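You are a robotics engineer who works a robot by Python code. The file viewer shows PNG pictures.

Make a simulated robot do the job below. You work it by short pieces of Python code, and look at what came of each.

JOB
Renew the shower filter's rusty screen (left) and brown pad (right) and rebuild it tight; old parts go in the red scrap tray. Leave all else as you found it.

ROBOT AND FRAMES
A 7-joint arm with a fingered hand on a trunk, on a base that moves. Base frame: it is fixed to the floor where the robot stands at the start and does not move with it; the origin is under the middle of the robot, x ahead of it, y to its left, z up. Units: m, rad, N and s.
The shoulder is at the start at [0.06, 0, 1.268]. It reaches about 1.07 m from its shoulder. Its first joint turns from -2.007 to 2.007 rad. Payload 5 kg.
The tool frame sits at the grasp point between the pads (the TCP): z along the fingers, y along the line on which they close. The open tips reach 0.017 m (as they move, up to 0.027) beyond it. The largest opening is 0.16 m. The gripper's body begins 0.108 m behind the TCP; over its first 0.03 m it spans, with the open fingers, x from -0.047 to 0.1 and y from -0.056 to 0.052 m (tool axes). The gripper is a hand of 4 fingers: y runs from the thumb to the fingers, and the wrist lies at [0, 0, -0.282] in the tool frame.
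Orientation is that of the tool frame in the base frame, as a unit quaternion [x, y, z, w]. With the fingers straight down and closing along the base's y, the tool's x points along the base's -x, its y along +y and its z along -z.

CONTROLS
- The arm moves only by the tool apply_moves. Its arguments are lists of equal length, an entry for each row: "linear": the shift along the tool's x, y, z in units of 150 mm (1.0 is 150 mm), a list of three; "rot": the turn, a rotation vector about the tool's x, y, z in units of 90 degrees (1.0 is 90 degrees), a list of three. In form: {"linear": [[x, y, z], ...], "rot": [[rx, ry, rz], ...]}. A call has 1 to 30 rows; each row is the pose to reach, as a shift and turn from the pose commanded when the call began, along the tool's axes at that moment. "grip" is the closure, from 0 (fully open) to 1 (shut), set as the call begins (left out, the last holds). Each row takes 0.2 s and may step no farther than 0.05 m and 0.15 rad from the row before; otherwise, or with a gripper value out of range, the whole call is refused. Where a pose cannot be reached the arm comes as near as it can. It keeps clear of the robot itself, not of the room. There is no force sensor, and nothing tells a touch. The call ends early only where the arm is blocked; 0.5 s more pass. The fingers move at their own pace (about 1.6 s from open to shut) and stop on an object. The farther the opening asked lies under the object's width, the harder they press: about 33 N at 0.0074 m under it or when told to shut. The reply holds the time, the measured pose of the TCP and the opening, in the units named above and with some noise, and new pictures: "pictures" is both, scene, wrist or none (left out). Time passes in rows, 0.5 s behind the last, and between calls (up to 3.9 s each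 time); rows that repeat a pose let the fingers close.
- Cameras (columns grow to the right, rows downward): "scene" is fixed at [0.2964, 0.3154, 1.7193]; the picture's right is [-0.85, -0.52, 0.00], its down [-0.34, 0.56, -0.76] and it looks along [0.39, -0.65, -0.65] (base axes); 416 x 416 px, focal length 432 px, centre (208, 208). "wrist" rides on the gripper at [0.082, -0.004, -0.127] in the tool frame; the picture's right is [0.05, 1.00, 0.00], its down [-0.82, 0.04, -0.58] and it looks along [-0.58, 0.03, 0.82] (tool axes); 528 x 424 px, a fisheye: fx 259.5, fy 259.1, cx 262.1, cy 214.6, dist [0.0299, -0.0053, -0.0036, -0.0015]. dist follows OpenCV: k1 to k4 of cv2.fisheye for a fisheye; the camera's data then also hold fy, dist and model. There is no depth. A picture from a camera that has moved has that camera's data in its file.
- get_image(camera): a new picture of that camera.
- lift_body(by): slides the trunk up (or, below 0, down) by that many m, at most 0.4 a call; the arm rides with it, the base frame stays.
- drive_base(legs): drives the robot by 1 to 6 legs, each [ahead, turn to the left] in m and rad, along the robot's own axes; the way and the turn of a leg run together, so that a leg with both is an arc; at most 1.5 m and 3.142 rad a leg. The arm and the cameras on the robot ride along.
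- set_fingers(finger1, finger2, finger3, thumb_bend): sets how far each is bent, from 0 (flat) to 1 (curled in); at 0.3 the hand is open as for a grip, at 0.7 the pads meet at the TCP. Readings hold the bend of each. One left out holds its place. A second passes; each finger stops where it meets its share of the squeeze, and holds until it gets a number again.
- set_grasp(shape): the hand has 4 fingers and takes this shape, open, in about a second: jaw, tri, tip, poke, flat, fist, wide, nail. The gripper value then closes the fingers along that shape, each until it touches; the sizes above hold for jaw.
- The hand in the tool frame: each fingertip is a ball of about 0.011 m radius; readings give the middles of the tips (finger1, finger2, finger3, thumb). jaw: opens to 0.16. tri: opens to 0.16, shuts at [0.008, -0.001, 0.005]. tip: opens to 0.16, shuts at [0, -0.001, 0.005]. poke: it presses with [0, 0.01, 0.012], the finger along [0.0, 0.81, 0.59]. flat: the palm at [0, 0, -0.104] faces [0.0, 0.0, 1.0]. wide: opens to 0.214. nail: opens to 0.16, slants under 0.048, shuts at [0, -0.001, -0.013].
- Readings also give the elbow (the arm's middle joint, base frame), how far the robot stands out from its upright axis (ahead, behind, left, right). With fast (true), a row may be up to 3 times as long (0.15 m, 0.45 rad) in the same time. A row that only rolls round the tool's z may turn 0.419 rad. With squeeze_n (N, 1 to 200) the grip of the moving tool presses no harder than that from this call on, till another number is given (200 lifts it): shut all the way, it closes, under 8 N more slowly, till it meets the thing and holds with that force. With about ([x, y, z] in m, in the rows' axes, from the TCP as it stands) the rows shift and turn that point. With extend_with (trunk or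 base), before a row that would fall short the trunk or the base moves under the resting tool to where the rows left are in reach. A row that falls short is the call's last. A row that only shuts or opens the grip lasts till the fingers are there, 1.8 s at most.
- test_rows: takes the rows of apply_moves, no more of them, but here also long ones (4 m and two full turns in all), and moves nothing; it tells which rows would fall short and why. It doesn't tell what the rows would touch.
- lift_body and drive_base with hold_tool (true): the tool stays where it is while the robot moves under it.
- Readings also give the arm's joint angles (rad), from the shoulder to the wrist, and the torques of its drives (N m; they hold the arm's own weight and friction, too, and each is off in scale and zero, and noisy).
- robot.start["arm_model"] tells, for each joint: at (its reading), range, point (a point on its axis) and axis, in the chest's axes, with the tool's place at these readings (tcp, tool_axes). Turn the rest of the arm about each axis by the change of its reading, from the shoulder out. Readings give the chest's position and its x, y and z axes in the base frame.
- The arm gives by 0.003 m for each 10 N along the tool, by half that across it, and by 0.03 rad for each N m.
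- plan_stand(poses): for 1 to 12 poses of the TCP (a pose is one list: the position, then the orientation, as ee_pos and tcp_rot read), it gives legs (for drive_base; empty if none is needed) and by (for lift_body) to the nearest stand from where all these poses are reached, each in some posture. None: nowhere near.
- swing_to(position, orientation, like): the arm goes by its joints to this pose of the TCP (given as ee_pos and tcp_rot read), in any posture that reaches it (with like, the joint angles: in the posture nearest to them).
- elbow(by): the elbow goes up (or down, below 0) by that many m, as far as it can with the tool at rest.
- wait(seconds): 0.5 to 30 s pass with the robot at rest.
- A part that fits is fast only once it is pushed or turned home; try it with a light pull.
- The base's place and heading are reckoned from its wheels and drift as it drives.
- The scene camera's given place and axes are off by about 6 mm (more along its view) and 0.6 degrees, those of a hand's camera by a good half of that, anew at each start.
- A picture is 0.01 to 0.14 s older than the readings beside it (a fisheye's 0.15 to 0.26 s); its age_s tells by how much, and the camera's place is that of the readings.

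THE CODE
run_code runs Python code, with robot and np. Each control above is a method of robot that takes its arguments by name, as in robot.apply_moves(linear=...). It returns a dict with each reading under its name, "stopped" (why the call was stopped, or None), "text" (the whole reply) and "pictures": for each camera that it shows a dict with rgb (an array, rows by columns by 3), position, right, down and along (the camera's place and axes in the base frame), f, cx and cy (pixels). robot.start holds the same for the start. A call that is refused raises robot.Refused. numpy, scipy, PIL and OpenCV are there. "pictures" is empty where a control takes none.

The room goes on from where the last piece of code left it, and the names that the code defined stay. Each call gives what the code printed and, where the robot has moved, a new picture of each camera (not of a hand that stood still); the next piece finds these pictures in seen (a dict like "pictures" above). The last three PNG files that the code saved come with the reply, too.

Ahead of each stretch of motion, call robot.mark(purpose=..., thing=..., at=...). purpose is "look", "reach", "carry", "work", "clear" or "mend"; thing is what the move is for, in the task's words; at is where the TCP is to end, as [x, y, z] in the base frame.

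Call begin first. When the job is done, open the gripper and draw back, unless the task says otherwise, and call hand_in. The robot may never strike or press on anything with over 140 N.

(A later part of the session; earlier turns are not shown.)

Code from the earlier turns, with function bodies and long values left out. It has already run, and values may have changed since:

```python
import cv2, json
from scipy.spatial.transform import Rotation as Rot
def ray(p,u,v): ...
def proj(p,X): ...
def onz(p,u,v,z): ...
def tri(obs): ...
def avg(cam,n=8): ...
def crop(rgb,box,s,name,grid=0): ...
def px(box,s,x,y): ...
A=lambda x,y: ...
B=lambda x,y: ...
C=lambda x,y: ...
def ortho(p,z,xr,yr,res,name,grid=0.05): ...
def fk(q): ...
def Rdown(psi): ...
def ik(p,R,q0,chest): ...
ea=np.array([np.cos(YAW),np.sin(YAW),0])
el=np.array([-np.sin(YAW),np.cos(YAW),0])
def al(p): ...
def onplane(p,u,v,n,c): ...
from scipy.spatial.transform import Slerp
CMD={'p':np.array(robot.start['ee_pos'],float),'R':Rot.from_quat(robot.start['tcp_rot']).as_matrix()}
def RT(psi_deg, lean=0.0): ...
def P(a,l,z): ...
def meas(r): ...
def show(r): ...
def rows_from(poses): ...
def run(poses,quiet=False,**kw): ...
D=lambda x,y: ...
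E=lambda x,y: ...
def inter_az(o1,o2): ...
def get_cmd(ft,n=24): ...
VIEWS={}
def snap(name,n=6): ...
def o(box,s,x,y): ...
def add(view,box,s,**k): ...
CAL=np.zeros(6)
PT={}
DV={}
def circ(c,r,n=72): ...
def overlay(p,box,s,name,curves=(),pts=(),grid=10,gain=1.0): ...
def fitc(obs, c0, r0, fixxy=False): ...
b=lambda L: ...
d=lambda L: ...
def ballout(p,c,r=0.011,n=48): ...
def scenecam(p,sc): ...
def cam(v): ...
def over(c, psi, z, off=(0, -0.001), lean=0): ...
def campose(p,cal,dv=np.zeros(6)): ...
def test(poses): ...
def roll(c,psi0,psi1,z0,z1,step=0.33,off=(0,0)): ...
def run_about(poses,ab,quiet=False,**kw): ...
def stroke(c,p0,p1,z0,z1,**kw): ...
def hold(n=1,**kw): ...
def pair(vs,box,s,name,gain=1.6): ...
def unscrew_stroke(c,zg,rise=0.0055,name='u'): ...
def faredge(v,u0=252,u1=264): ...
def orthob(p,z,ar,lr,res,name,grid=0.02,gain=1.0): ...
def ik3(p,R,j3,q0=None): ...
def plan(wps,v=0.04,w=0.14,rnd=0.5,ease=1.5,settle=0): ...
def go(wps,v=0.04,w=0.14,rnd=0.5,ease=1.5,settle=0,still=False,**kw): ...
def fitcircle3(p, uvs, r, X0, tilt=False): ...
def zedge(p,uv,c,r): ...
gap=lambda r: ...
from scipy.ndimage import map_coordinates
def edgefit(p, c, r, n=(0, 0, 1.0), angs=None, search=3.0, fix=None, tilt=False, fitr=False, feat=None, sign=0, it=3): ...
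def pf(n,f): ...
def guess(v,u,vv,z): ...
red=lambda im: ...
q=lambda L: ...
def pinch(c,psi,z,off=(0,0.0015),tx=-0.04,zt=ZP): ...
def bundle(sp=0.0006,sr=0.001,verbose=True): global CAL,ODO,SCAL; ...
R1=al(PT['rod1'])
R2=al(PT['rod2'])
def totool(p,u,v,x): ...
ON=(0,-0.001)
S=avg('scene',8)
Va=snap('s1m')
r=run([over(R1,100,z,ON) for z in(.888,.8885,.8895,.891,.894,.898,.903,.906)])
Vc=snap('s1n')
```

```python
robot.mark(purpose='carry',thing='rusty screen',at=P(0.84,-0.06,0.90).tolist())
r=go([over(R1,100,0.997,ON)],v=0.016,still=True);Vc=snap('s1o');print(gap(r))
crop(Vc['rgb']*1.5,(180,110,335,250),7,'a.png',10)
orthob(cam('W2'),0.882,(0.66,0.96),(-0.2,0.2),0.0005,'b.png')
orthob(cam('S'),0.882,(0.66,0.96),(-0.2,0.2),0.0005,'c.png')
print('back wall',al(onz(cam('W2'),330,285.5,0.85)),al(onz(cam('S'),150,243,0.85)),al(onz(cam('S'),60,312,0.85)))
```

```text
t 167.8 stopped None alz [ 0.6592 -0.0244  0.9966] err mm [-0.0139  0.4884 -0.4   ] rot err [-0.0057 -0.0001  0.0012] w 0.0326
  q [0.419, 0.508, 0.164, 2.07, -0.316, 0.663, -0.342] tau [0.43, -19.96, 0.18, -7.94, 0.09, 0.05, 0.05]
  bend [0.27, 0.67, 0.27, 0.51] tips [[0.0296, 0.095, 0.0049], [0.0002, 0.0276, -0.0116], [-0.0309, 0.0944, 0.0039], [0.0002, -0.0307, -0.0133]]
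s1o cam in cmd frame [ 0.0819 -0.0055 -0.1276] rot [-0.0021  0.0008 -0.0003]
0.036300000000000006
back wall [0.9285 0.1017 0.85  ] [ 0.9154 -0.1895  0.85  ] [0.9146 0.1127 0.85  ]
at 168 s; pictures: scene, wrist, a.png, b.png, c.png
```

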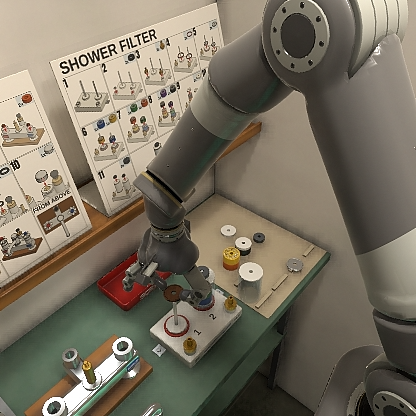

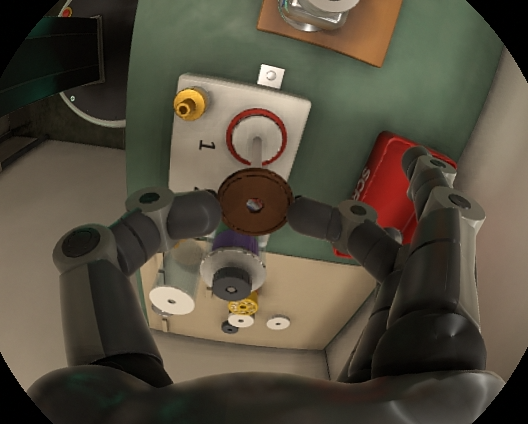

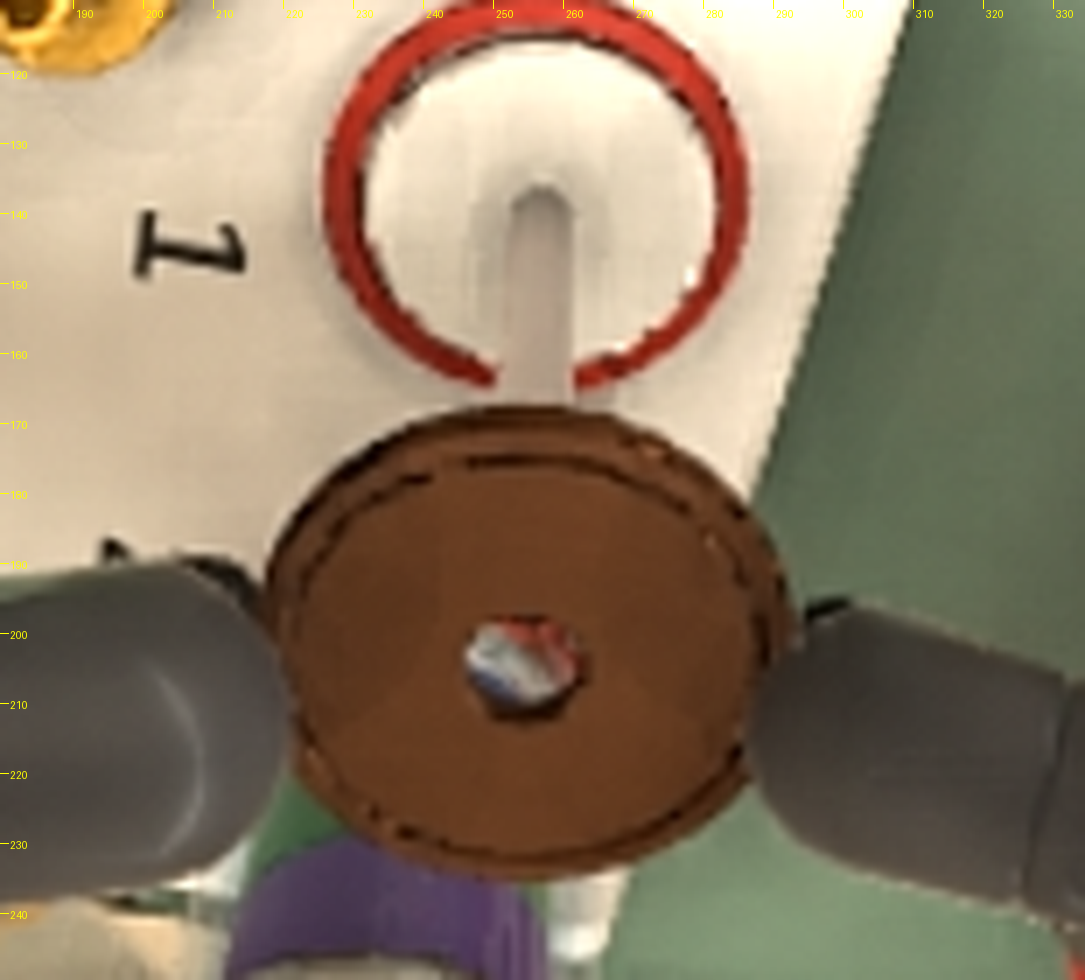

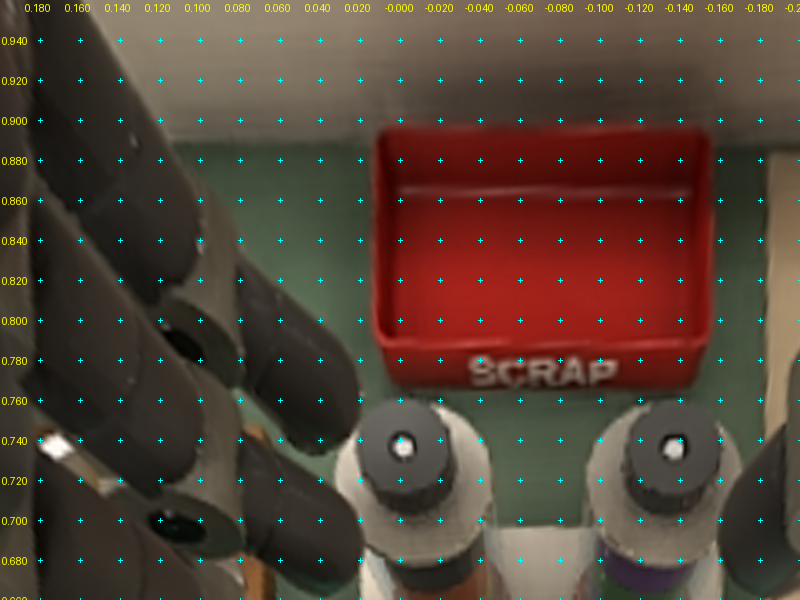

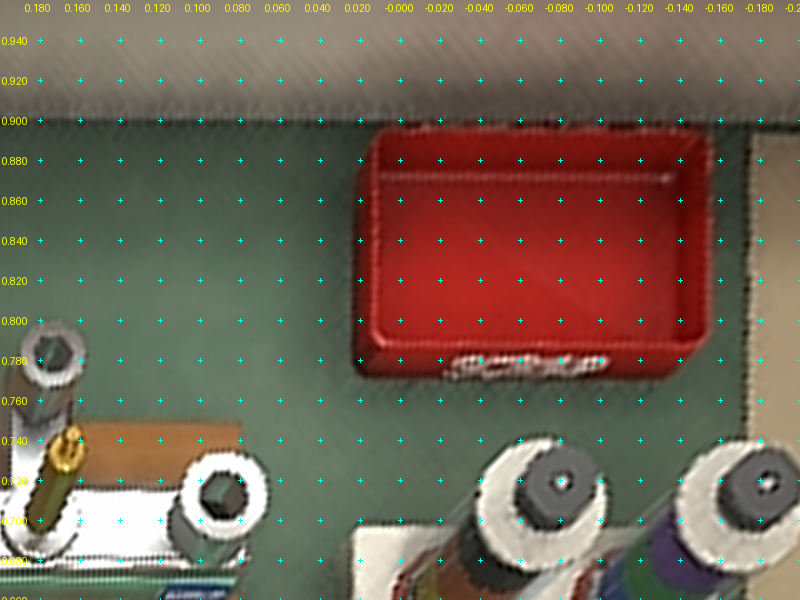

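```python
def handpts(shape,w):
    S=[]
    def seg(a,b,r,nm,n=5):
        for t in np.linspace(0,1,n): S.append((np.array(a)*(1-t)+np.array(b)*t,r,nm))
    h=w/2+0.011
    def finger(x,sg,tip,k1,k2,r,nm):
        base=(x,sg*0.035,-0.105);P_=[(x,sg*q[0],q[1]) for q in(tip,k1,k2)]+[base]
        seg(P_[0],P_[1],r,nm,3);seg(P_[1],P_[2],r+.002,nm,3);seg(P_[2],P_[3],r+.003,nm)
    if shape=='jaw':
        for x in(-.03,0,.03): finger(x,1,(h,.006),(h+.018,-.013),(h*.7+.04,-.04),.011,'finger')
        finger(0,-1,(h,.004),(h+.02,-.012),(h*.7+.045,-.04),.0135,'thumb')
    else:
        finger(0,1,(h,-.011),(h+.028,-.02),(h*.7+.055,-.05),.011,'finger');finger(0,-1,(h,-.013),(h+.026,-.018),(h*.7+.055,-.05),.0135,'thumb')
        for x in(-.03,.03):
            finger(x,1,(.093,.005),(.098,-.022),(.085,-.048),.011,'outer');finger(x,1,(.125,-.015),(.11,-.038),(.09,-.058),.011,'outer')
    for x in(-.025,0,.025):
        for y in(-.03,0,.027): seg((x,y,-.13),(x*.7,y*.7,-.165),.026,'body',2)
    S.append((np.array([-.045,0,-.16]),.018,'bump'));S.append((np.array([.084,-.004,-.129]),.023,'cam'));seg((.04,0,-.145),(.07,0,-.15),.012,'cam',3)
    seg((0,0,-.19),(0,0,-.23),.04,'neck',3);S.append((np.array([0,0,-.282]),.062,'wrist'));S.append((np.array([0,0,-.255]),.052,'wrist'))
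    return np.array([s[0] for s in S]),np.array([s[1] for s in S]),[s[2] for s in S]
BOX={'shelf':((.762,-.5,1.132),(.92,.6,1.168)),'sheet':((.772,-.46,1.168),(.92,.6,1.5)),'back':((.913,-.5,0),(1.2,.6,2)),'wall':((0,-.8,0),(1,-.482,2)),'bench':((.505,-.5,.8),(.92,.6,.852)),
 'plate':((.574,-.163,.85),(.70,.022,.88)),'trayF':((.786,-.156,.85),(.792,.013,.883)),'trayB':((.893,-.156,.85),(.899,.013,.883)),'trayL':((.786,.007,.85),(.899,.013,.883)),'trayR':((.786,-.156,.85),(.899,-.15,.883)),'tap':((.665,.075,.85),(.72,.3,.94))}
CYL={'rod1':(R1[0],R1[1],.004,.9875),'bowl2':(R2[0],R2[1],.029,.971),'nut2':(R2[0],R2[1],.0165,.988),'nip1':(.594,0,.014,.905),'nip1s':(.594,0,.006,.922),'nip2':(.593,-.14,.014,.905),'nip2s':(.593,-.14,.006,.922),
 'bowlmat':(.597,-.222,.029,.943),'stack':(.69,-.271,.022,.897),'black':(.695,-.331,.022,.882),'nutmat':(.686,-.39,.016,.868)}
Bm=np.stack([ea,el,[0,0,1.]])
def clear(p,R,H,skip=()):
    X=(H[0]@R.T+p)@Bm.T;best=(9,)
    for k,(lo,hi) in BOX.items():
        if k in skip: continue
        d=np.linalg.norm(np.maximum(np.maximum(np.array(lo)-X,X-np.array(hi)),0),axis=1)-H[1];i=d.argmin();best=min(best,(round(float(d[i]),4),k,H[2][i]))
    for k,(a,l,rr,zt) in CYL.items():
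        if k in skip: continue
        d=np.hypot(np.maximum(np.hypot(X[:,0]-a,X[:,1]-l)-rr,0),np.maximum(X[:,2]-zt,0))-H[1];i=d.argmin();best=min(best,(round(float(d[i]),4),k,H[2][i]))
    return best
def RL(psi,lean): return Rot.from_rotvec(-el*np.radians(lean)).as_matrix()@RT(psi)   # fingers point away from the robot
print(al(RL(90,30)[:,2]))
H=handpts('nail',0.045)
for psi in(0,20,45,70,90,110,135,160,180):
    best=None
    for z in np.arange(.885,.97,.005):
        for lean in(25,30,35,40):
            for a in(.822,.83,.84,.85):
                for l in(-.03,-.05,-.07,-.09,-.11):
                    c=clear(P(a,l,z),RL(psi,lean),H)
                    if c[0]>=.011 and(best is None or c[0]>best[0][0]): best=(c,a,l,round(z,3),lean)
        if best: break
    print(psi,best)
```

```text
[ 0.5   -0.    -0.866]
0 ((0.0127, 'bench', 'outer'), 0.822, -0.09, np.float64(0.895), 30)
20 ((0.0118, 'trayF', 'thumb'), 0.84, -0.09, np.float64(0.9), 40)
45 None
70 None
90 None
110 None
135 None
160 ((0.0118, 'trayF', 'thumb'), 0.84, -0.03, np.float64(0.9), 40)
180 ((0.0123, 'rod1', 'cam'), 0.822, -0.05, np.float64(0.895), 30)
at 168 s; pictures: none, as the robot has not moved
```

```python
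def chk(poses,H,skip=()):
    prev=(CMD['p'],CMD['R']);out=[]
    for i,(p,R) in enumerate(poses):
        sl=Slerp([0,1],Rot.from_matrix([prev[1],R]))
        out.append(min(clear(prev[0]+(p-prev[0])*t,sl(t).as_matrix(),H,skip) for t in(.5,1))+(i,));prev=(p,R)
    print('rows',len(poses),'min clearances',sorted(out)[:4]);return min(out)[0]
TR=(0.826,-0.052,0.898)
wps=[over(R1,100,1.012,ON)+(0.015,),(P(.70,-.03,1.02),RL(125,8)),(P(.775,-.042,.995),RL(165,23)),(P(.82,-.05,.945),RL(180,30)),(P(*TR),RL(180,30),0.02)]
poses=plan(wps,v=0.03,w=0.13);c=chk(poses,H,skip=());test(poses)
if c>0.008:
    r=run(poses+[poses[-1]]);V=snap('t1')
    S=avg('scene',4);crop(S['rgb']*1.2,(70,170,230,340),6,'b.png',10)
```

```text
rows 17 min clearances [(-0.018, 'shelf', 'bump', 12), (-0.0154, 'shelf', 'bump', 11), (-0.0146, 'shelf', 'body', 10), (-0.0098, 'shelf', 'body', 9)]
every row is in reach
at 168 s; pictures: scene, wrist
```

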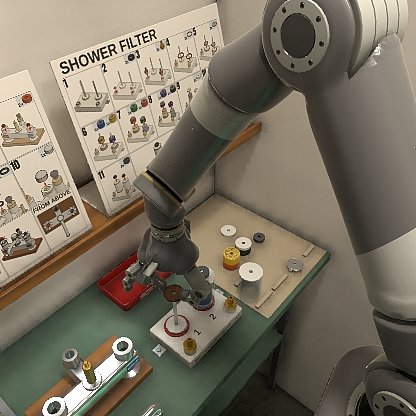

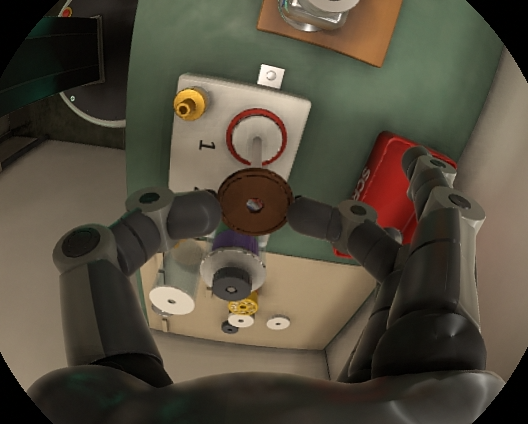

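```python
def withdisc(H,r=.022,z=-0.001,t=.003):
    a=np.linspace(0,2*np.pi,9)[:-1];Q=np.stack([(r-t)*np.cos(a),(r-t)*np.sin(a),0*a+z],1)
    return np.r_[H[0],Q,[[0,0,z]]],np.r_[H[1],[t]*9],H[2]+['part']*9
def pathclear(wps,H,skip=(),n=6):
    out=[]
    for (p0,R0),(p1,R1_) in zip(wps[:-1],wps[1:]):
        ts=np.linspace(0,1,n+1)[1:];Rs=Slerp([0,1],Rot.from_matrix([R0,R1_]))(ts).as_matrix()
        out+=[clear(p0+(p1-p0)*t,R,H,skip)[0] for t,R in zip(ts,Rs)]
    return np.array(out)
def optpath(start,mids,end,H,want=0.02,iters=500,skip=(),seed=0):
    rng=np.random.default_rng(seed);x=np.array(mids,float);sc=np.array([.008,.008,.008,5,2.5])
    def mk(x): return [start]+[(P(*m[:3]),RL(m[3],m[4])) for m in x]+[end]
    def cost(x):
        w=mk(x);c=pathclear(w,H,skip)
        L=sum(np.hypot(np.linalg.norm(a[0]-b[0]),0.2*np.linalg.norm(Rot.from_matrix(a[1].T@b[1]).as_rotvec())) for a,b in zip(w[:-1],w[1:]))
        return np.sum(np.maximum(want-c,0)**2)*2000+L
    c=cost(x)
    for i in range(iters):
        y=x.copy();k=rng.integers(len(x));y[k]+=rng.normal(size=5)*sc*rng.choice([.3,1]);cy=cost(y)
        if cy<c:x,c=y,cy
    print(np.round(x,3),pathclear(mk(x),H,skip));return mk(x)[1:],x
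HD=withdisc(H)
print([(a,l,ps,le,clear(P(a,l,.9),RL(ps,le),HD)) for a in(.826,.834) for l in(-.045,-.06) for ps in(170,180) for le in(30,34)])
w,xT=optpath(over(R1,100,1.012,ON),[(.70,-.03,1.01,125,12),(.76,-.04,.97,160,25),(.81,-.05,.925,175,30)],(P(.832,-.052,.90),RL(175,32)),HD)
```

```text
[(0.826, -0.045, 170, 30, (0.0054, 'rod1', 'cam')), (0.826, -0.045, 170, 34, (0.0011, 'rod1', 'cam')), (0.826, -0.045, 180, 30, (0.0118, 'rod1', 'cam')), (0.826, -0.045, 180, 34, (0.0083, 'rod1', 'cam')), (0.826, -0.06, 170, 30, (0.0124, 'rod1', 'cam')), (0.826, -0.06, 170, 34, (0.0089, 'rod1', 'cam')), (0.826, -0.06, 180, 30, (0.0085, 'bowl2', 'cam')), (0.826, -0.06, 180, 34, (0.0063, 'bowl2', 'cam')), (0.834, -0.045, 170, 30, (0.0046, 'shelf', 'wrist')), (0.834, -0.045, 170, 34, (0.0087, 'rod1', 'cam')), (0.834, -0.045, 180, 30, (0.0046, 'shelf', 'wrist')), (0.834, -0.045, 180, 34, (0.0146, 'rod1', 'cam')), (0.834, -0.06, 170, 30, (0.0046, 'shelf', 'wrist')), (0.834, -0.06, 170, 34, (0.0134, 'trayL', 'outer')), (0.834, -0.06, 180, 30, (0.0046, 'shelf', 'wrist')), (0.834, -0.06, 180, 34, (0.009, 'trayL', 'outer'))]
[[  0.683   0.006   1.025 147.187   4.364]
 [  0.747  -0.064   0.97  175.534  35.248]
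 [  0.842  -0.054   0.94  183.534  38.711]] [0.0248 0.0267 0.0252 0.0225 0.0208 0.0202 0.0244 0.0262 0.0205 0.019  0.0226 0.0219 0.0191 0.0236 0.0164 0.0128 0.0144 0.0173 0.0172 0.0177 0.0187
 0.018  0.0161 0.0145]
at 168 s; pictures: none, as the robot has not moved
```

```python
wps=[over(R1,100,1.012,ON)+(0.015,),(P(.683,-.005,1.025),RL(145,5)),(P(.747,-.06,.974),RL(175,33)),(P(.836,-.053,.938),RL(181,37)),(P(.835,-.05,.902),RL(178,34),0.015)]
poses=plan(wps,v=0.028,w=0.13,rnd=0.35);c=chk(poses[2:],HD);test(poses)
if min(clear(p,R,HD)[0] for p,R in poses[2:])>0.009:
    r=run(poses+[poses[-1]]);V=snap('t1')
    S=avg('scene',4);crop(S['rgb']*1.2,(70,150,250,340),6,'b.png',10)
```

```text
rows 18 min clearances [(0.0109, 'shelf', 'bump', 13), (0.0133, 'rod1', 'cam', 14), (0.015, 'shelf', 'bump', 12), (0.0163, 'rod1', 'part', 0)]
every row is in reach
t 172.2 stopped None alz [ 0.8362 -0.0505  0.9015] err mm [ 1.2227 -0.5094 -0.5   ] rot err [ 0.0054 -0.0007  0.0011] w 0.0325
  q [0.185, 0.864, -0.157, 1.941, -0.503, -0.354, -0.918] tau [-0.13, -25.79, -2.13, -6.27, 0.38, -0.77, 0.03]
  bend [0.27, 0.67, 0.27, 0.51] tips [[0.0296, 0.095, 0.0049], [0.0002, 0.0276, -0.0116], [-0.0309, 0.0944, 0.0039], [0.0002, -0.0307, -0.0133]]
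t1 cam in cmd frame [ 0.0815 -0.0045 -0.1274] rot [ 0.0025 -0.0036  0.0022]
at 172 s; pictures: scene, wrist, b.png
```

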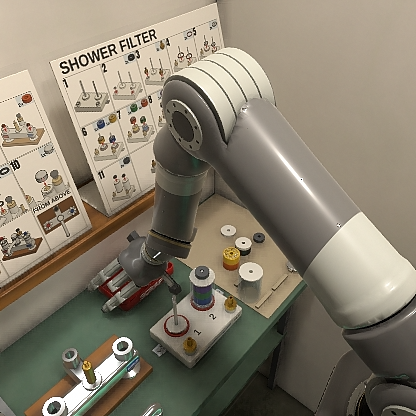

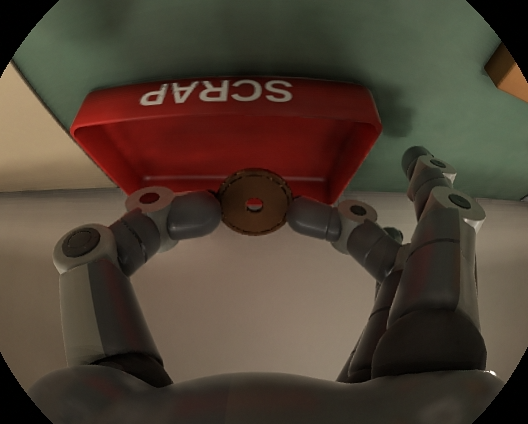

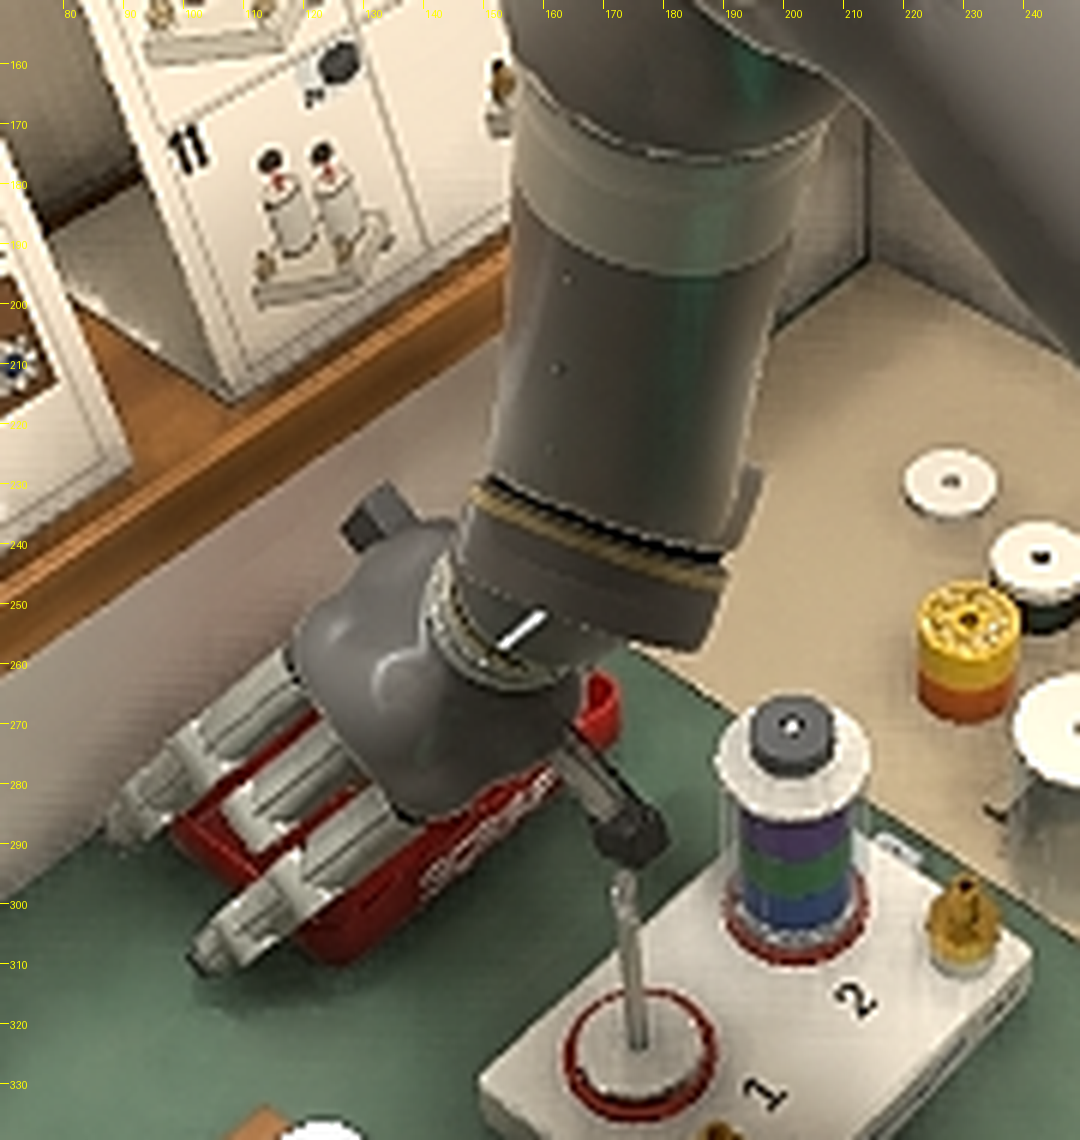

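```python
robot.mark(purpose='clear',thing='rusty screen',at=P(.747,-.06,.974).tolist())
r=hold(1,grip=0.68,squeeze_n=200);V=snap('t2')
SCR=al(PT['scr']);print(SCR)
Hn=handpts('nail',0.051)
for psi in(205,215):
    wps=[(P(.836,-.053,.938),RL(181,37),0.018),(P(.747,-.06,.976),RL(177,33)),(P(.685,-.07,1.03),RL(180,14)),(P(.62,-.2,1.04),RL(192,0)),over(SCR,psi,0.96,ON),over(SCR,psi,0.895,ON)+(0.025,)]
    poses=plan(wps,v=0.035,w=0.13,rnd=0.35);c=chk(poses,Hn);test(poses);print(clear(*over(SCR,psi,0.86,ON),Hn,skip=('bench',)))
```

```text
t 173.7 stopped None alz [ 0.8362 -0.0507  0.9016] err mm [ 1.1547 -0.7224 -0.4   ] rot err [ 0.0054 -0.0007  0.0011] w 0.0512
  q [0.187, 0.862, -0.155, 1.941, -0.504, -0.354, -0.918] tau [-0.51, -25.4, -2.23, -6.15, 0.33, -0.8, 0.16]
  bend [0.02, 0.61, 0.07, 0.44] tips [[0.03, 0.1246, -0.014], [-0.0005, 0.0357, -0.0091], [-0.0298, 0.116, -0.0076], [0.0001, -0.0387, -0.0111]]
t2 cam in cmd frame [ 0.0815 -0.0047 -0.1275] rot [ 0.0026 -0.0034  0.0024]
[ 0.5568 -0.3706  0.8622]
rows 22 min clearances [(0.0105, 'shelf', 'bump', 3), (0.0157, 'rod1', 'cam', 2), (0.0168, 'rod1', 'cam', 0), (0.017, 'shelf', 'bump', 4)]
every row is in reach
(0.0228, 'wall', 'thumb')
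rows 22 min clearances [(0.0105, 'shelf', 'bump', 3), (0.0157, 'rod1', 'cam', 2), (0.0168, 'rod1', 'cam', 0), (0.017, 'shelf', 'bump', 4)]
every row is in reach
(0.0297, 'wall', 'thumb')
at 174 s; pictures: scene, wrist
```

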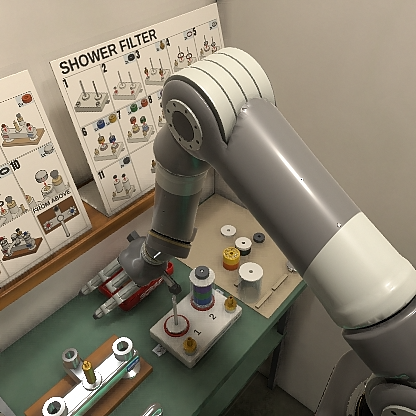

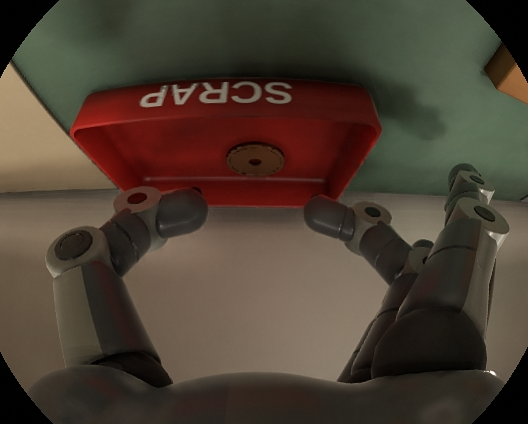

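```python
robot.mark(purpose='reach',thing='new screen',at=P(SCR[0],SCR[1],0.86).tolist())
r=run(poses+[poses[-1]]);V=snap('s2a')
f=edgefit(cam('s2a'),PT['scr'],.0217,fix='z',fitr=True);pf('new screen',f)
f2=edgefit(cam('s2a'),PT['scr'],.0217,tilt=True);pf('new screen',f2)
overlay(cam('s2a'),(180,110,335,250),7,'a.png',[f['curve']],[PT['scr']],gain=1.2)
```

```text
t 179.5 stopped None alz [ 0.5571 -0.3712  0.894 ] err mm [ 0.9034 -1.465  -1.    ] rot err [-0.0005  0.0019  0.0018] w 0.0511
  q [1.531, 0.986, 0.695, 1.801, -1.162, 0.841, -2.545] tau [0.01, -24.79, 7.12, -5.53, 0.28, 0.12, 0.14]
  bend [0.02, 0.61, 0.03, 0.44] tips [[0.0305, 0.1244, -0.0153], [-0.0005, 0.0357, -0.0091], [-0.03, 0.122, -0.0126], [0.0001, -0.0387, -0.0111]]
s2a cam in cmd frame [ 0.0823 -0.0049 -0.1271] rot [0.0033 0.0001 0.0031]
new screen alz [ 0.5566 -0.3687  0.8622] tool [-0.001   0.0009  0.0328] r 0.0214 tilt [0. 0.] rms 0.65
new screen alz [ 0.5575 -0.3678  0.86  ] tool [-0.0022  0.0011  0.035 ] r 0.0217 tilt [ 0.1231 -0.0424] rms 0.44
at 180 s; pictures: scene, wrist, a.png
```

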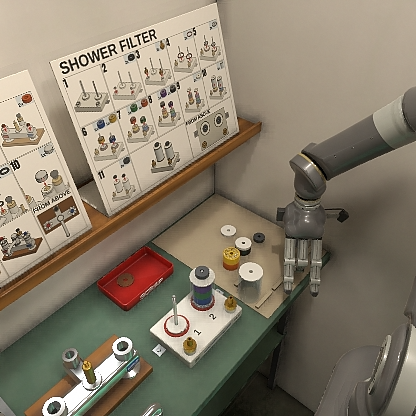

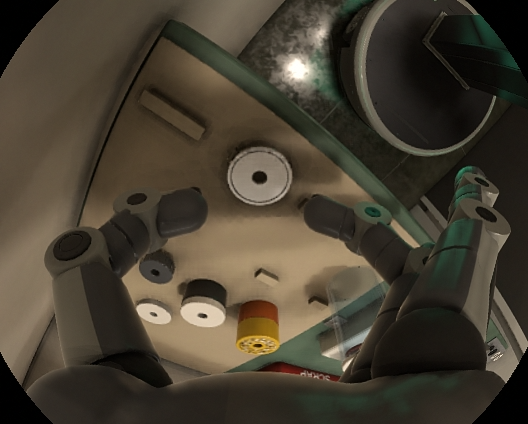

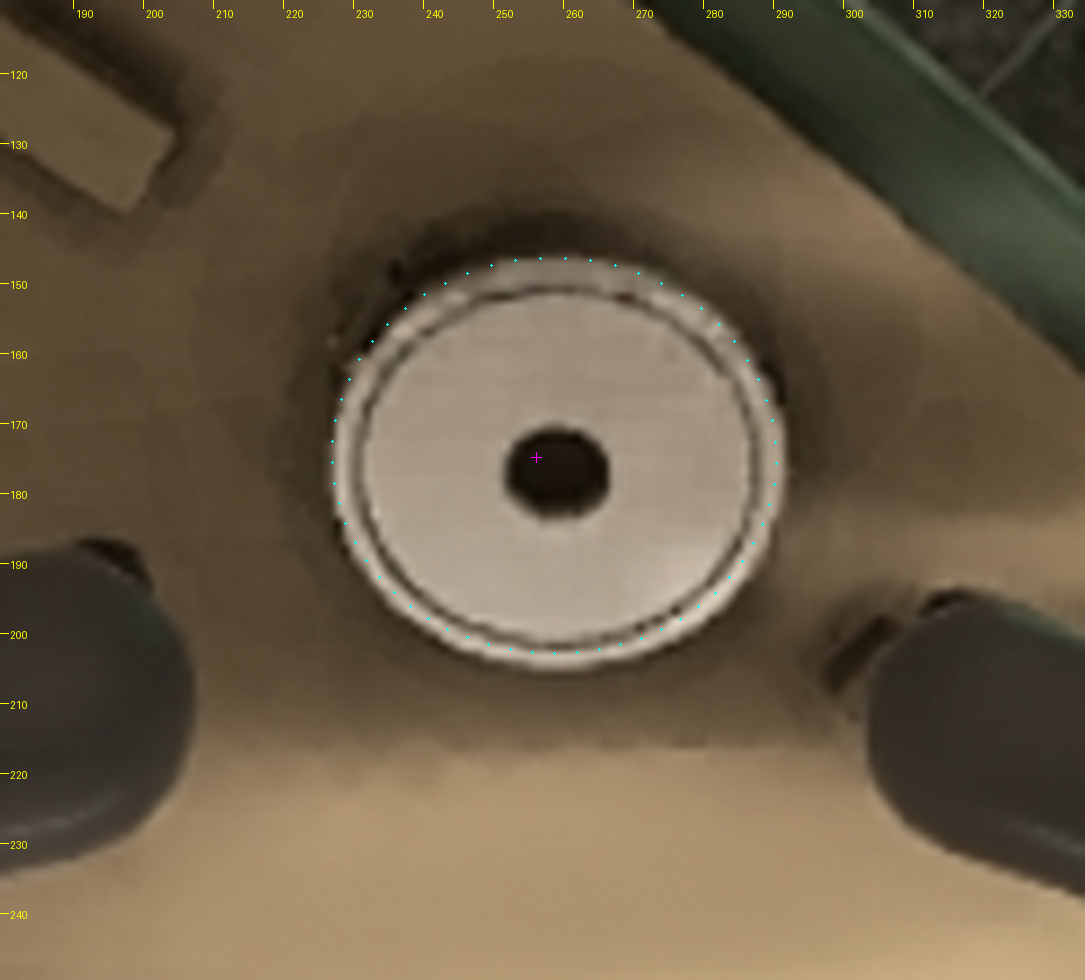

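```python
add('s2a',(180,110),7,scr=(557,473));bundle(verbose=False);R1=al(PT['rod1']);R2=al(PT['rod2']);SCR=al(PT['scr']);print(R1,R2,SCR,np.round(al(DV['s2a'][:3])*1000,1))
p=campose(VIEWS['s2a'],CAL);X=onz(p,*px((180,110),7,557,473),SCR[2]);print(al(X));SC=al(X)
r=go([over(SC,215,0.867,ON),over(SC,215,0.859,ON)+(0.004,)],v=0.014,still=True);Va=snap('s2b')
crop(Va['rgb']*1.4,(180,135,335,250),7,'a.png',10)
```

```text
cal [-4.   2.7  3.2 -1.  -0.5 -3.5] rms px 0.367871919804424 [('S', 'scr', 1.1), ('W0', 'rod2', 1.3), ('W0', 'tab2', 1.2)]
[ 0.6582 -0.0249  0.9873] [ 0.6572 -0.1155  0.9871] [ 0.5564 -0.3694  0.8631] [ 0.1 -0.7 -0.2]
[ 0.5564 -0.3685  0.8631]
t 181.0 stopped None alz [ 0.5567 -0.3679  0.8592] err mm [ 0.8714 -0.2071  0.2   ] rot err [-0.0005  0.0019  0.0018] w 0.0511
  q [1.496, 1.045, 0.646, 1.784, -1.194, 0.784, -2.494] tau [0.2, -26.22, 7.11, -4.1, 0.15, 0.05, 0.14]
  bend [0.02, 0.61, 0.03, 0.44] tips [[0.0305, 0.1244, -0.0153], [-0.0005, 0.0357, -0.0091], [-0.03, 0.122, -0.0126], [0.0001, -0.0387, -0.0111]]
s2b cam in cmd frame [ 0.0828 -0.0038 -0.1275] rot [ 0.0027 -0.0014  0.0024]
at 181 s; pictures: scene, wrist, a.png
```

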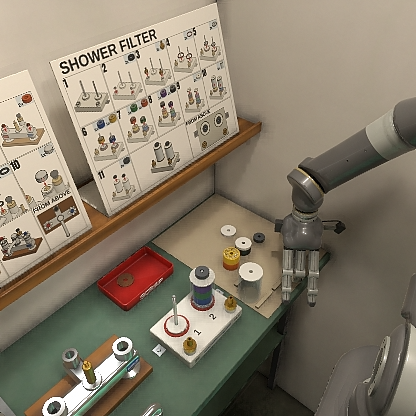

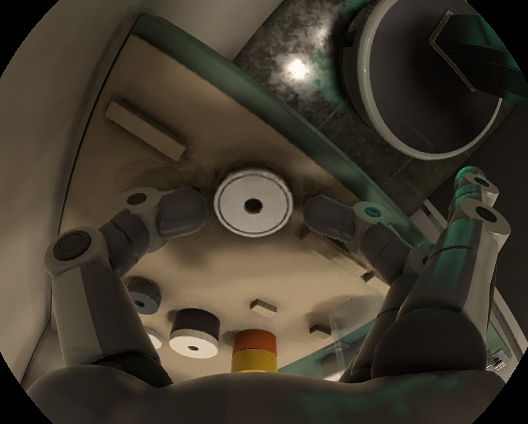

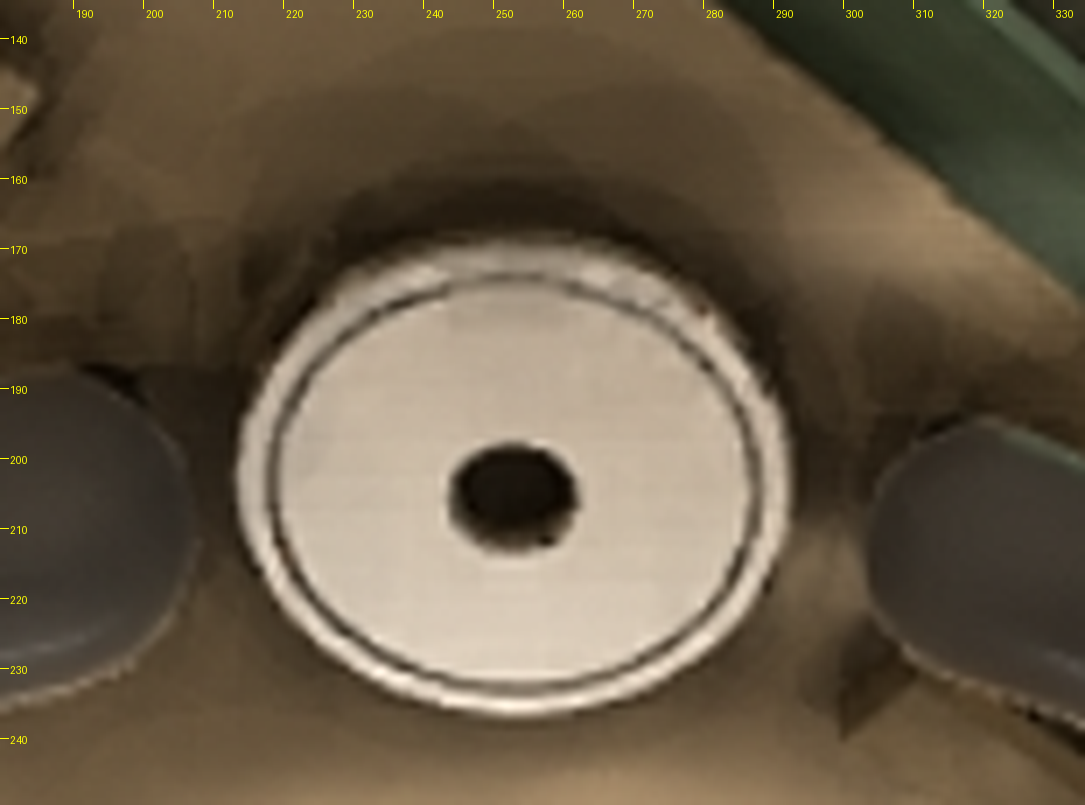

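```python
def ringfit(p,c,r,tilt=False,fix=None,fitr=False):
    g=np.asarray(p['rgb']).mean(2);g=np.log(g+5);d=cv2.GaussianBlur(g,(0,0),2.0)-cv2.GaussianBlur(g,(0,0),.6)
    c=np.array(c,float);x=np.r_[c,0,0,r];a=np.linspace(0,2*np.pi,120,endpoint=False)
    ux=p['tR'][:,0].copy();ux[2]=0;ux/=np.linalg.norm(ux);uy=np.cross(ux,[0,0,1.])
    from scipy.optimize import minimize
    def un(y):
        z=x+y*np.array([.001,.001,.002*(fix!='z'),.03*tilt,.03*tilt,.0005*fitr]);return z
    def cur(z): return z[:3]+z[5]*Rot.from_rotvec(z[3]*ux+z[4]*uy).apply(np.outer(np.cos(a),ux)+np.outer(np.sin(a),uy))
    def f(y):
        uv=proj(p,cur(un(y)));return -np.mean(map_coordinates(d,[uv[:,1],uv[:,0]],order=1))+1e-5*y@y
    best=min((minimize(f,np.random.default_rng(i).normal(size=6)*.5,method='Nelder-Mead',options=dict(maxiter=900,xatol=.01,fatol=1e-5,initial_simplex=None)) for i in range(6)),key=lambda s:s.fun);z=un(best.x)
    return dict(c=z[:3],r=z[5],tilt=z[3:5],rms=best.fun,curve=cur(z)[::2],tool=p['tR'].T@(z[:3]-p['tp']))
f=ringfit(cam('s1l'),guess('s1l',257.8,204.5,.891),.019,fix='z',fitr=True);pf('old',f);RR=f['r']
for v,uv,z in(('s1l',(257.8,204.5),.891),('s1o',(254,204.5),1.0),('s2a',(259,177),.863),('s2b',(253,205.3),.863)):
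    for tl in(False,True):
        f=ringfit(cam(v),guess(v,*uv,z),RR,tilt=tl);pf(v,f)
overlay(cam('s2b'),(180,135,335,250),7,'a.png',[f['curve']],[f['c']],gain=1.2)
print(al(tri([(cam('s2a'),)+px((180,110),7,557,473),(cam('s2b'),)+px((180,135),7,513,497)])[0]))
```

```text
old alz [ 0.6596 -0.0256  0.891 ] tool [-0.0008  0.0004 -0.0029] r 0.0189 tilt [0. 0.] rms -0.17
s1l alz [ 0.6596 -0.0256  0.891 ] tool [-0.0008  0.0004 -0.0029] r 0.0189 tilt [0. 0.] rms -0.17
s1l alz [ 0.6597 -0.0258  0.8907] tool [-0.001   0.0004 -0.0025] r 0.0189 tilt [ 0.0015 -0.0098] rms -0.17
s1o alz [ 0.6582 -0.0258  1.0007] tool [-0.0007 -0.001  -0.0036] r 0.0189 tilt [0. 0.] rms -0.16
s1o alz [ 0.6583 -0.0262  1.0001] tool [-0.001 -0.001 -0.003] r 0.0189 tilt [-0.009  -0.0135] rms -0.16
s2a alz [ 0.5561 -0.3695  0.8645] tool [-0.0004  0.0012  0.0303] r 0.0189 tilt [0. 0.] rms -0.17
s2a alz [ 0.5562 -0.3694  0.864 ] tool [-0.0006  0.0012  0.0309] r 0.0189 tilt [ 0.0025 -0.0152] rms -0.17
s2b alz [ 0.5565 -0.3696  0.8649] tool [ 0.0005 -0.002  -0.0058] r 0.0189 tilt [0. 0.] rms -0.25
s2b alz [ 0.5566 -0.3696  0.8647] tool [ 0.0004 -0.002  -0.0056] r 0.0189 tilt [ 0.0009 -0.0043] rms -0.25
[ 0.5541 -0.3711  0.8687]
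at 181 s; pictures: a.png
```

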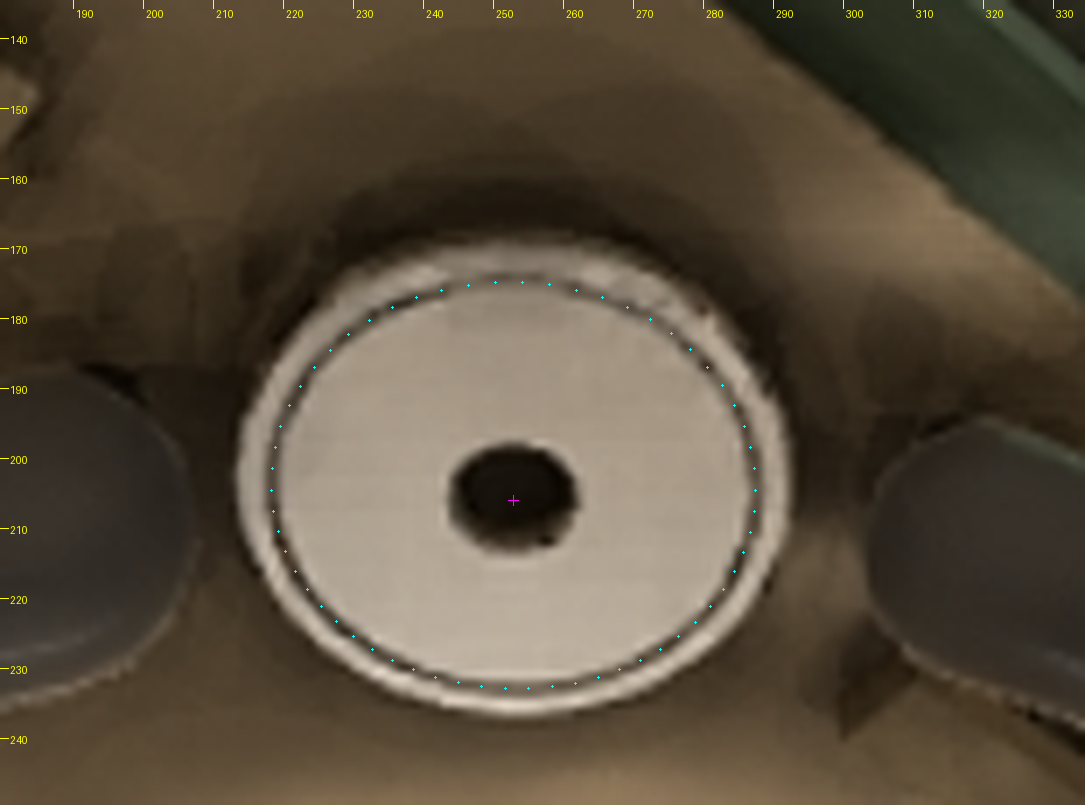

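```python
SC=(0.5565,-0.3696)
r=run([over(SC,215,0.8612,ON)],quiet=True)
robot.mark(purpose='carry',thing='new screen',at=P(R1[0],R1[1],0.889).tolist())
r=hold(3,grip=1.0,squeeze_n=8);print(gap(r));Va=snap('s2c')
r=run([over(SC,215,z,ON) for z in(.8617,.863,.866,.872,.880,.886,.888)]);print(gap(r));Vb=snap('s2d')
f=ringfit(cam('s2d'),guess('s2d',254,204.5,.891),RR,tilt=True);pf('held',f)
pair([Va,Vb],(195,145,315,250),5.5,'a.png',1.2)
```

```text
t 183.8 stopped None alz [ 0.555  -0.3671  0.8617] err mm [-0.8971  1.6652  0.5   ] rot err [-0.0024  0.0015  0.0018] w 0.0349
  q [1.499, 1.042, 0.649, 1.782, -1.189, 0.792, -2.503] tau [0.95, -24.59, 7.17, -6.08, 0.05, -0.16, 0.12]
  bend [0.17, 0.7, 0.14, 0.45] tips [[0.0303, 0.1074, -0.0011], [-0.0002, 0.0206, -0.0107], [-0.0301, 0.1083, -0.0016], [-0.0005, -0.0366, -0.013]]
0.0352
s2c cam in cmd frame [ 0.0821 -0.0029 -0.1276] rot [-0.002   0.0002  0.0022]
t 185.7 stopped None alz [ 0.5563 -0.3692  0.8876] err mm [ 0.3472 -0.4683 -0.4   ] rot err [0.0015 0.0024 0.0018] w 0.0349
  q [1.529, 1.004, 0.693, 1.801, -1.183, 0.834, -2.525] tau [0.3, -24.78, 7.07, -5.62, 0.14, 0.19, 0.08]
  bend [0.27, 0.7, 0.25, 0.45] tips [[0.0298, 0.0953, 0.0035], [-0.0002, 0.0206, -0.0107], [-0.0307, 0.0966, 0.0046], [-0.0005, -0.0366, -0.013]]
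0.0352
s2d cam in cmd frame [ 0.0834 -0.003  -0.1281] rot [ 0.0022 -0.0002  0.0026]
held alz [ 0.5569 -0.3695  0.8943] tool [-0.0006 -0.0012 -0.0062] r 0.0189 tilt [0.3653 0.252 ] rms -0.09
at 186 s; pictures: scene, wrist, a.png
```

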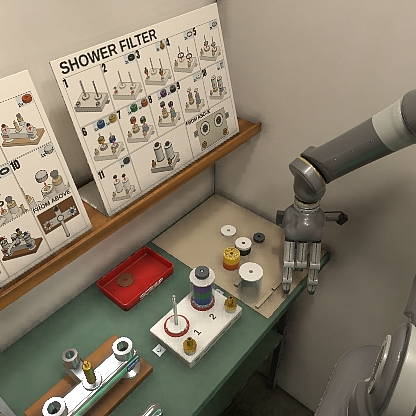

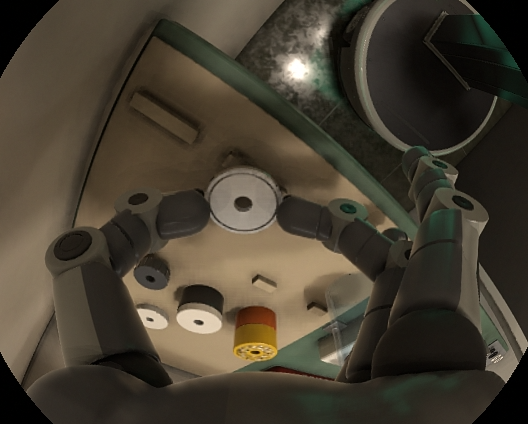

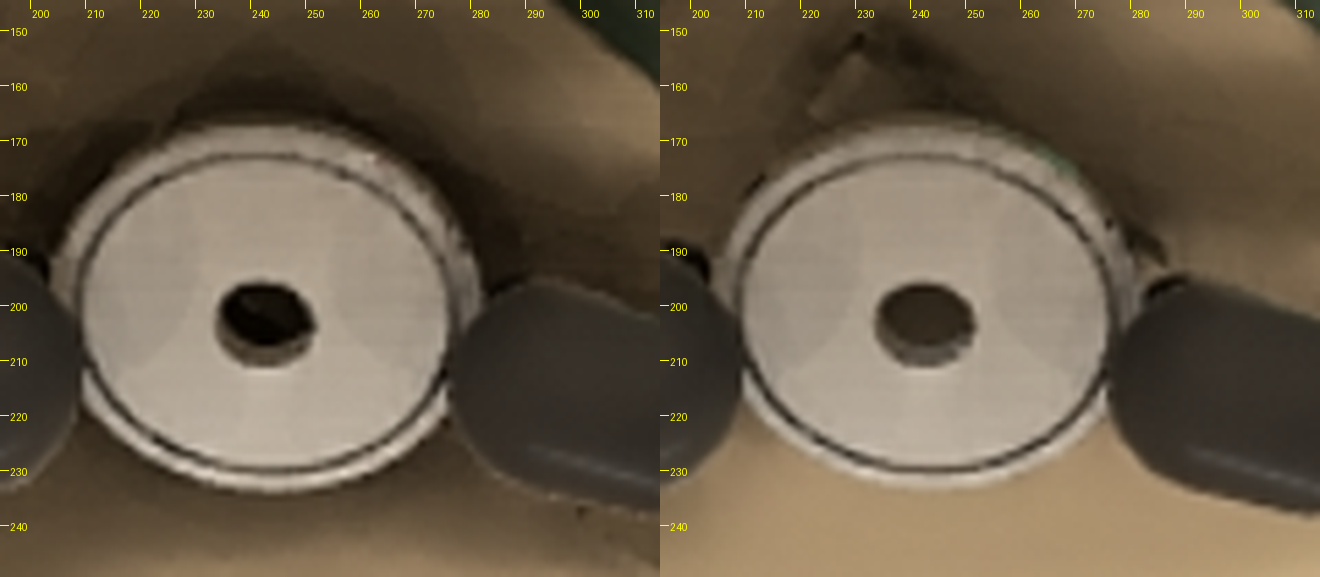

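```python
f=ringfit(cam('s2d'),guess('s2d',242.7,203.5,.891),RR,tilt=True);pf('held',f);OT=f['tool'].copy()
Hh=handpts('nail',0.036)
wps=[over(SC,212,0.96,ON),(P(.585,-.30,1.03),RT(180)),(P(.645,-.10,1.05),RT(120)),over(R1,100,1.032,OT[:2])+(0.02,)]
poses=plan(wps,v=0.035,w=0.13,ease=2);c=chk(poses,Hh)
if c>0.008:
    r=run(poses+[poses[-1]]);V=snap('s2e');p=cam('s2e')
    f=ringfit(p,p['tp']+p['tR']@OT,RR,tilt=True);pf('held',f)
    overlay(p,(195,110,305,240),8,'a.png',[f['curve'],circ(PT['rod1'],.003,16),circ(np.r_[PT['rod1'][:2],.88],.0292)],[f['c']],gain=1.2)
```

```text
held alz [ 0.5597 -0.3754  0.8925] tool [ 0.0006 -0.0077 -0.0043] r 0.0189 tilt [-0.0022  0.0293] rms -0.24
rows 21 min clearances [(0.0183, 'shelf', 'outer', 18), (0.0185, 'shelf', 'outer', 17), (0.019, 'shelf', 'outer', 19), (0.0196, 'shelf', 'outer', 16)]
t 190.6 stopped None alz [ 0.6661 -0.023   1.0321] err mm [0.2709 1.0972 0.1   ] rot err [ 0.0014 -0.0014 -0.0003] w 0.0349
  q [0.805, 0.525, 0.632, 2.04, -0.684, 0.836, -0.119] tau [0.85, -18.46, 3.44, -8.2, 0.09, -0.01, 0.03]
  bend [0.27, 0.7, 0.26, 0.45] tips [[0.0298, 0.0953, 0.0035], [-0.0002, 0.0206, -0.0107], [-0.0294, 0.0955, 0.0038], [-0.0005, -0.0366, -0.013]]
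s2e cam in cmd frame [ 0.082  -0.0052 -0.1267] rot [ 0.0012 -0.0007 -0.0032]
held alz [ 0.6585 -0.0261  1.0338] tool [-0.0006 -0.0074 -0.0018] r 0.0189 tilt [-0.0187 -0.023 ] rms -0.11
at 191 s; pictures: scene, wrist, a.png
```

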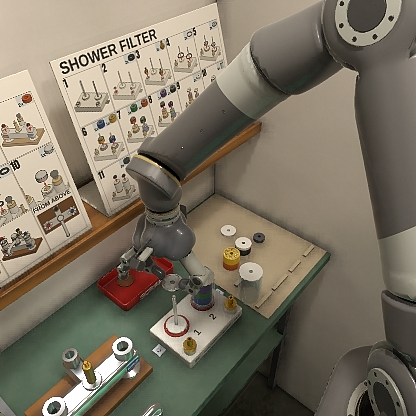

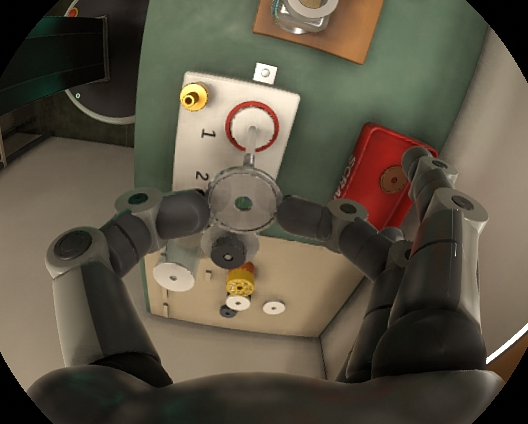

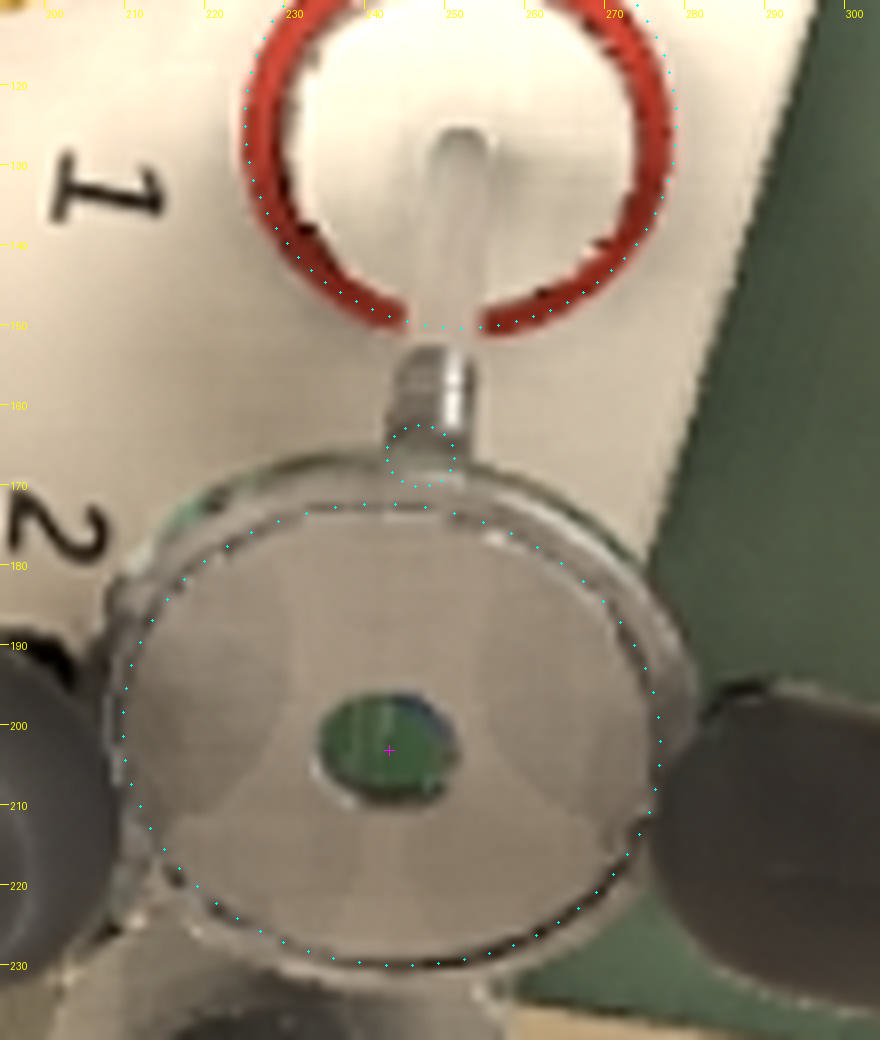

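```python
OI=(0.0008,-0.0081)
r=go([over(R1,100,0.997,OI),over(R1,100,0.989,OI)+(0.005,)],v=0.016,still=True);V=snap('s2f');p=cam('s2f')
f=ringfit(p,p['tp']+p['tR']@OT,RR,tilt=False);pf('held',f)
overlay(p,(222,182,262,222),22,'a.png',[circ(f['c'],.005,24),circ(np.r_[f['c'][:2],PT['rod1'][2]],.003,16)],[f['c']],gain=1.4,grid=5)
```

```text
t 192.1 stopped None alz [ 0.6668 -0.0249  0.9896] err mm [ 0.4899 -0.5675  0.6   ] rot err [ 0.0014 -0.0014 -0.0003] w 0.0353
  q [0.75, 0.606, 0.565, 2.046, -0.73, 0.738, -0.038] tau [-0.19, -20.17, 3.24, -7.2, 0.05, -0.12, 0.23]
  bend [0.27, 0.7, 0.27, 0.44] tips [[0.0298, 0.0953, 0.0035], [-0.0001, 0.0208, -0.0115], [-0.0309, 0.0953, 0.0049], [-0.0005, -0.0366, -0.013]]
s2f cam in cmd frame [ 0.0814 -0.0046 -0.1278] rot [ 0.0001  0.0001 -0.0033]
held alz [ 0.6589 -0.0255  0.9925] tool [ 0.0002 -0.0075 -0.0034] r 0.0189 tilt [0. 0.] rms -0.09
at 192 s; pictures: scene, wrist, a.png
```

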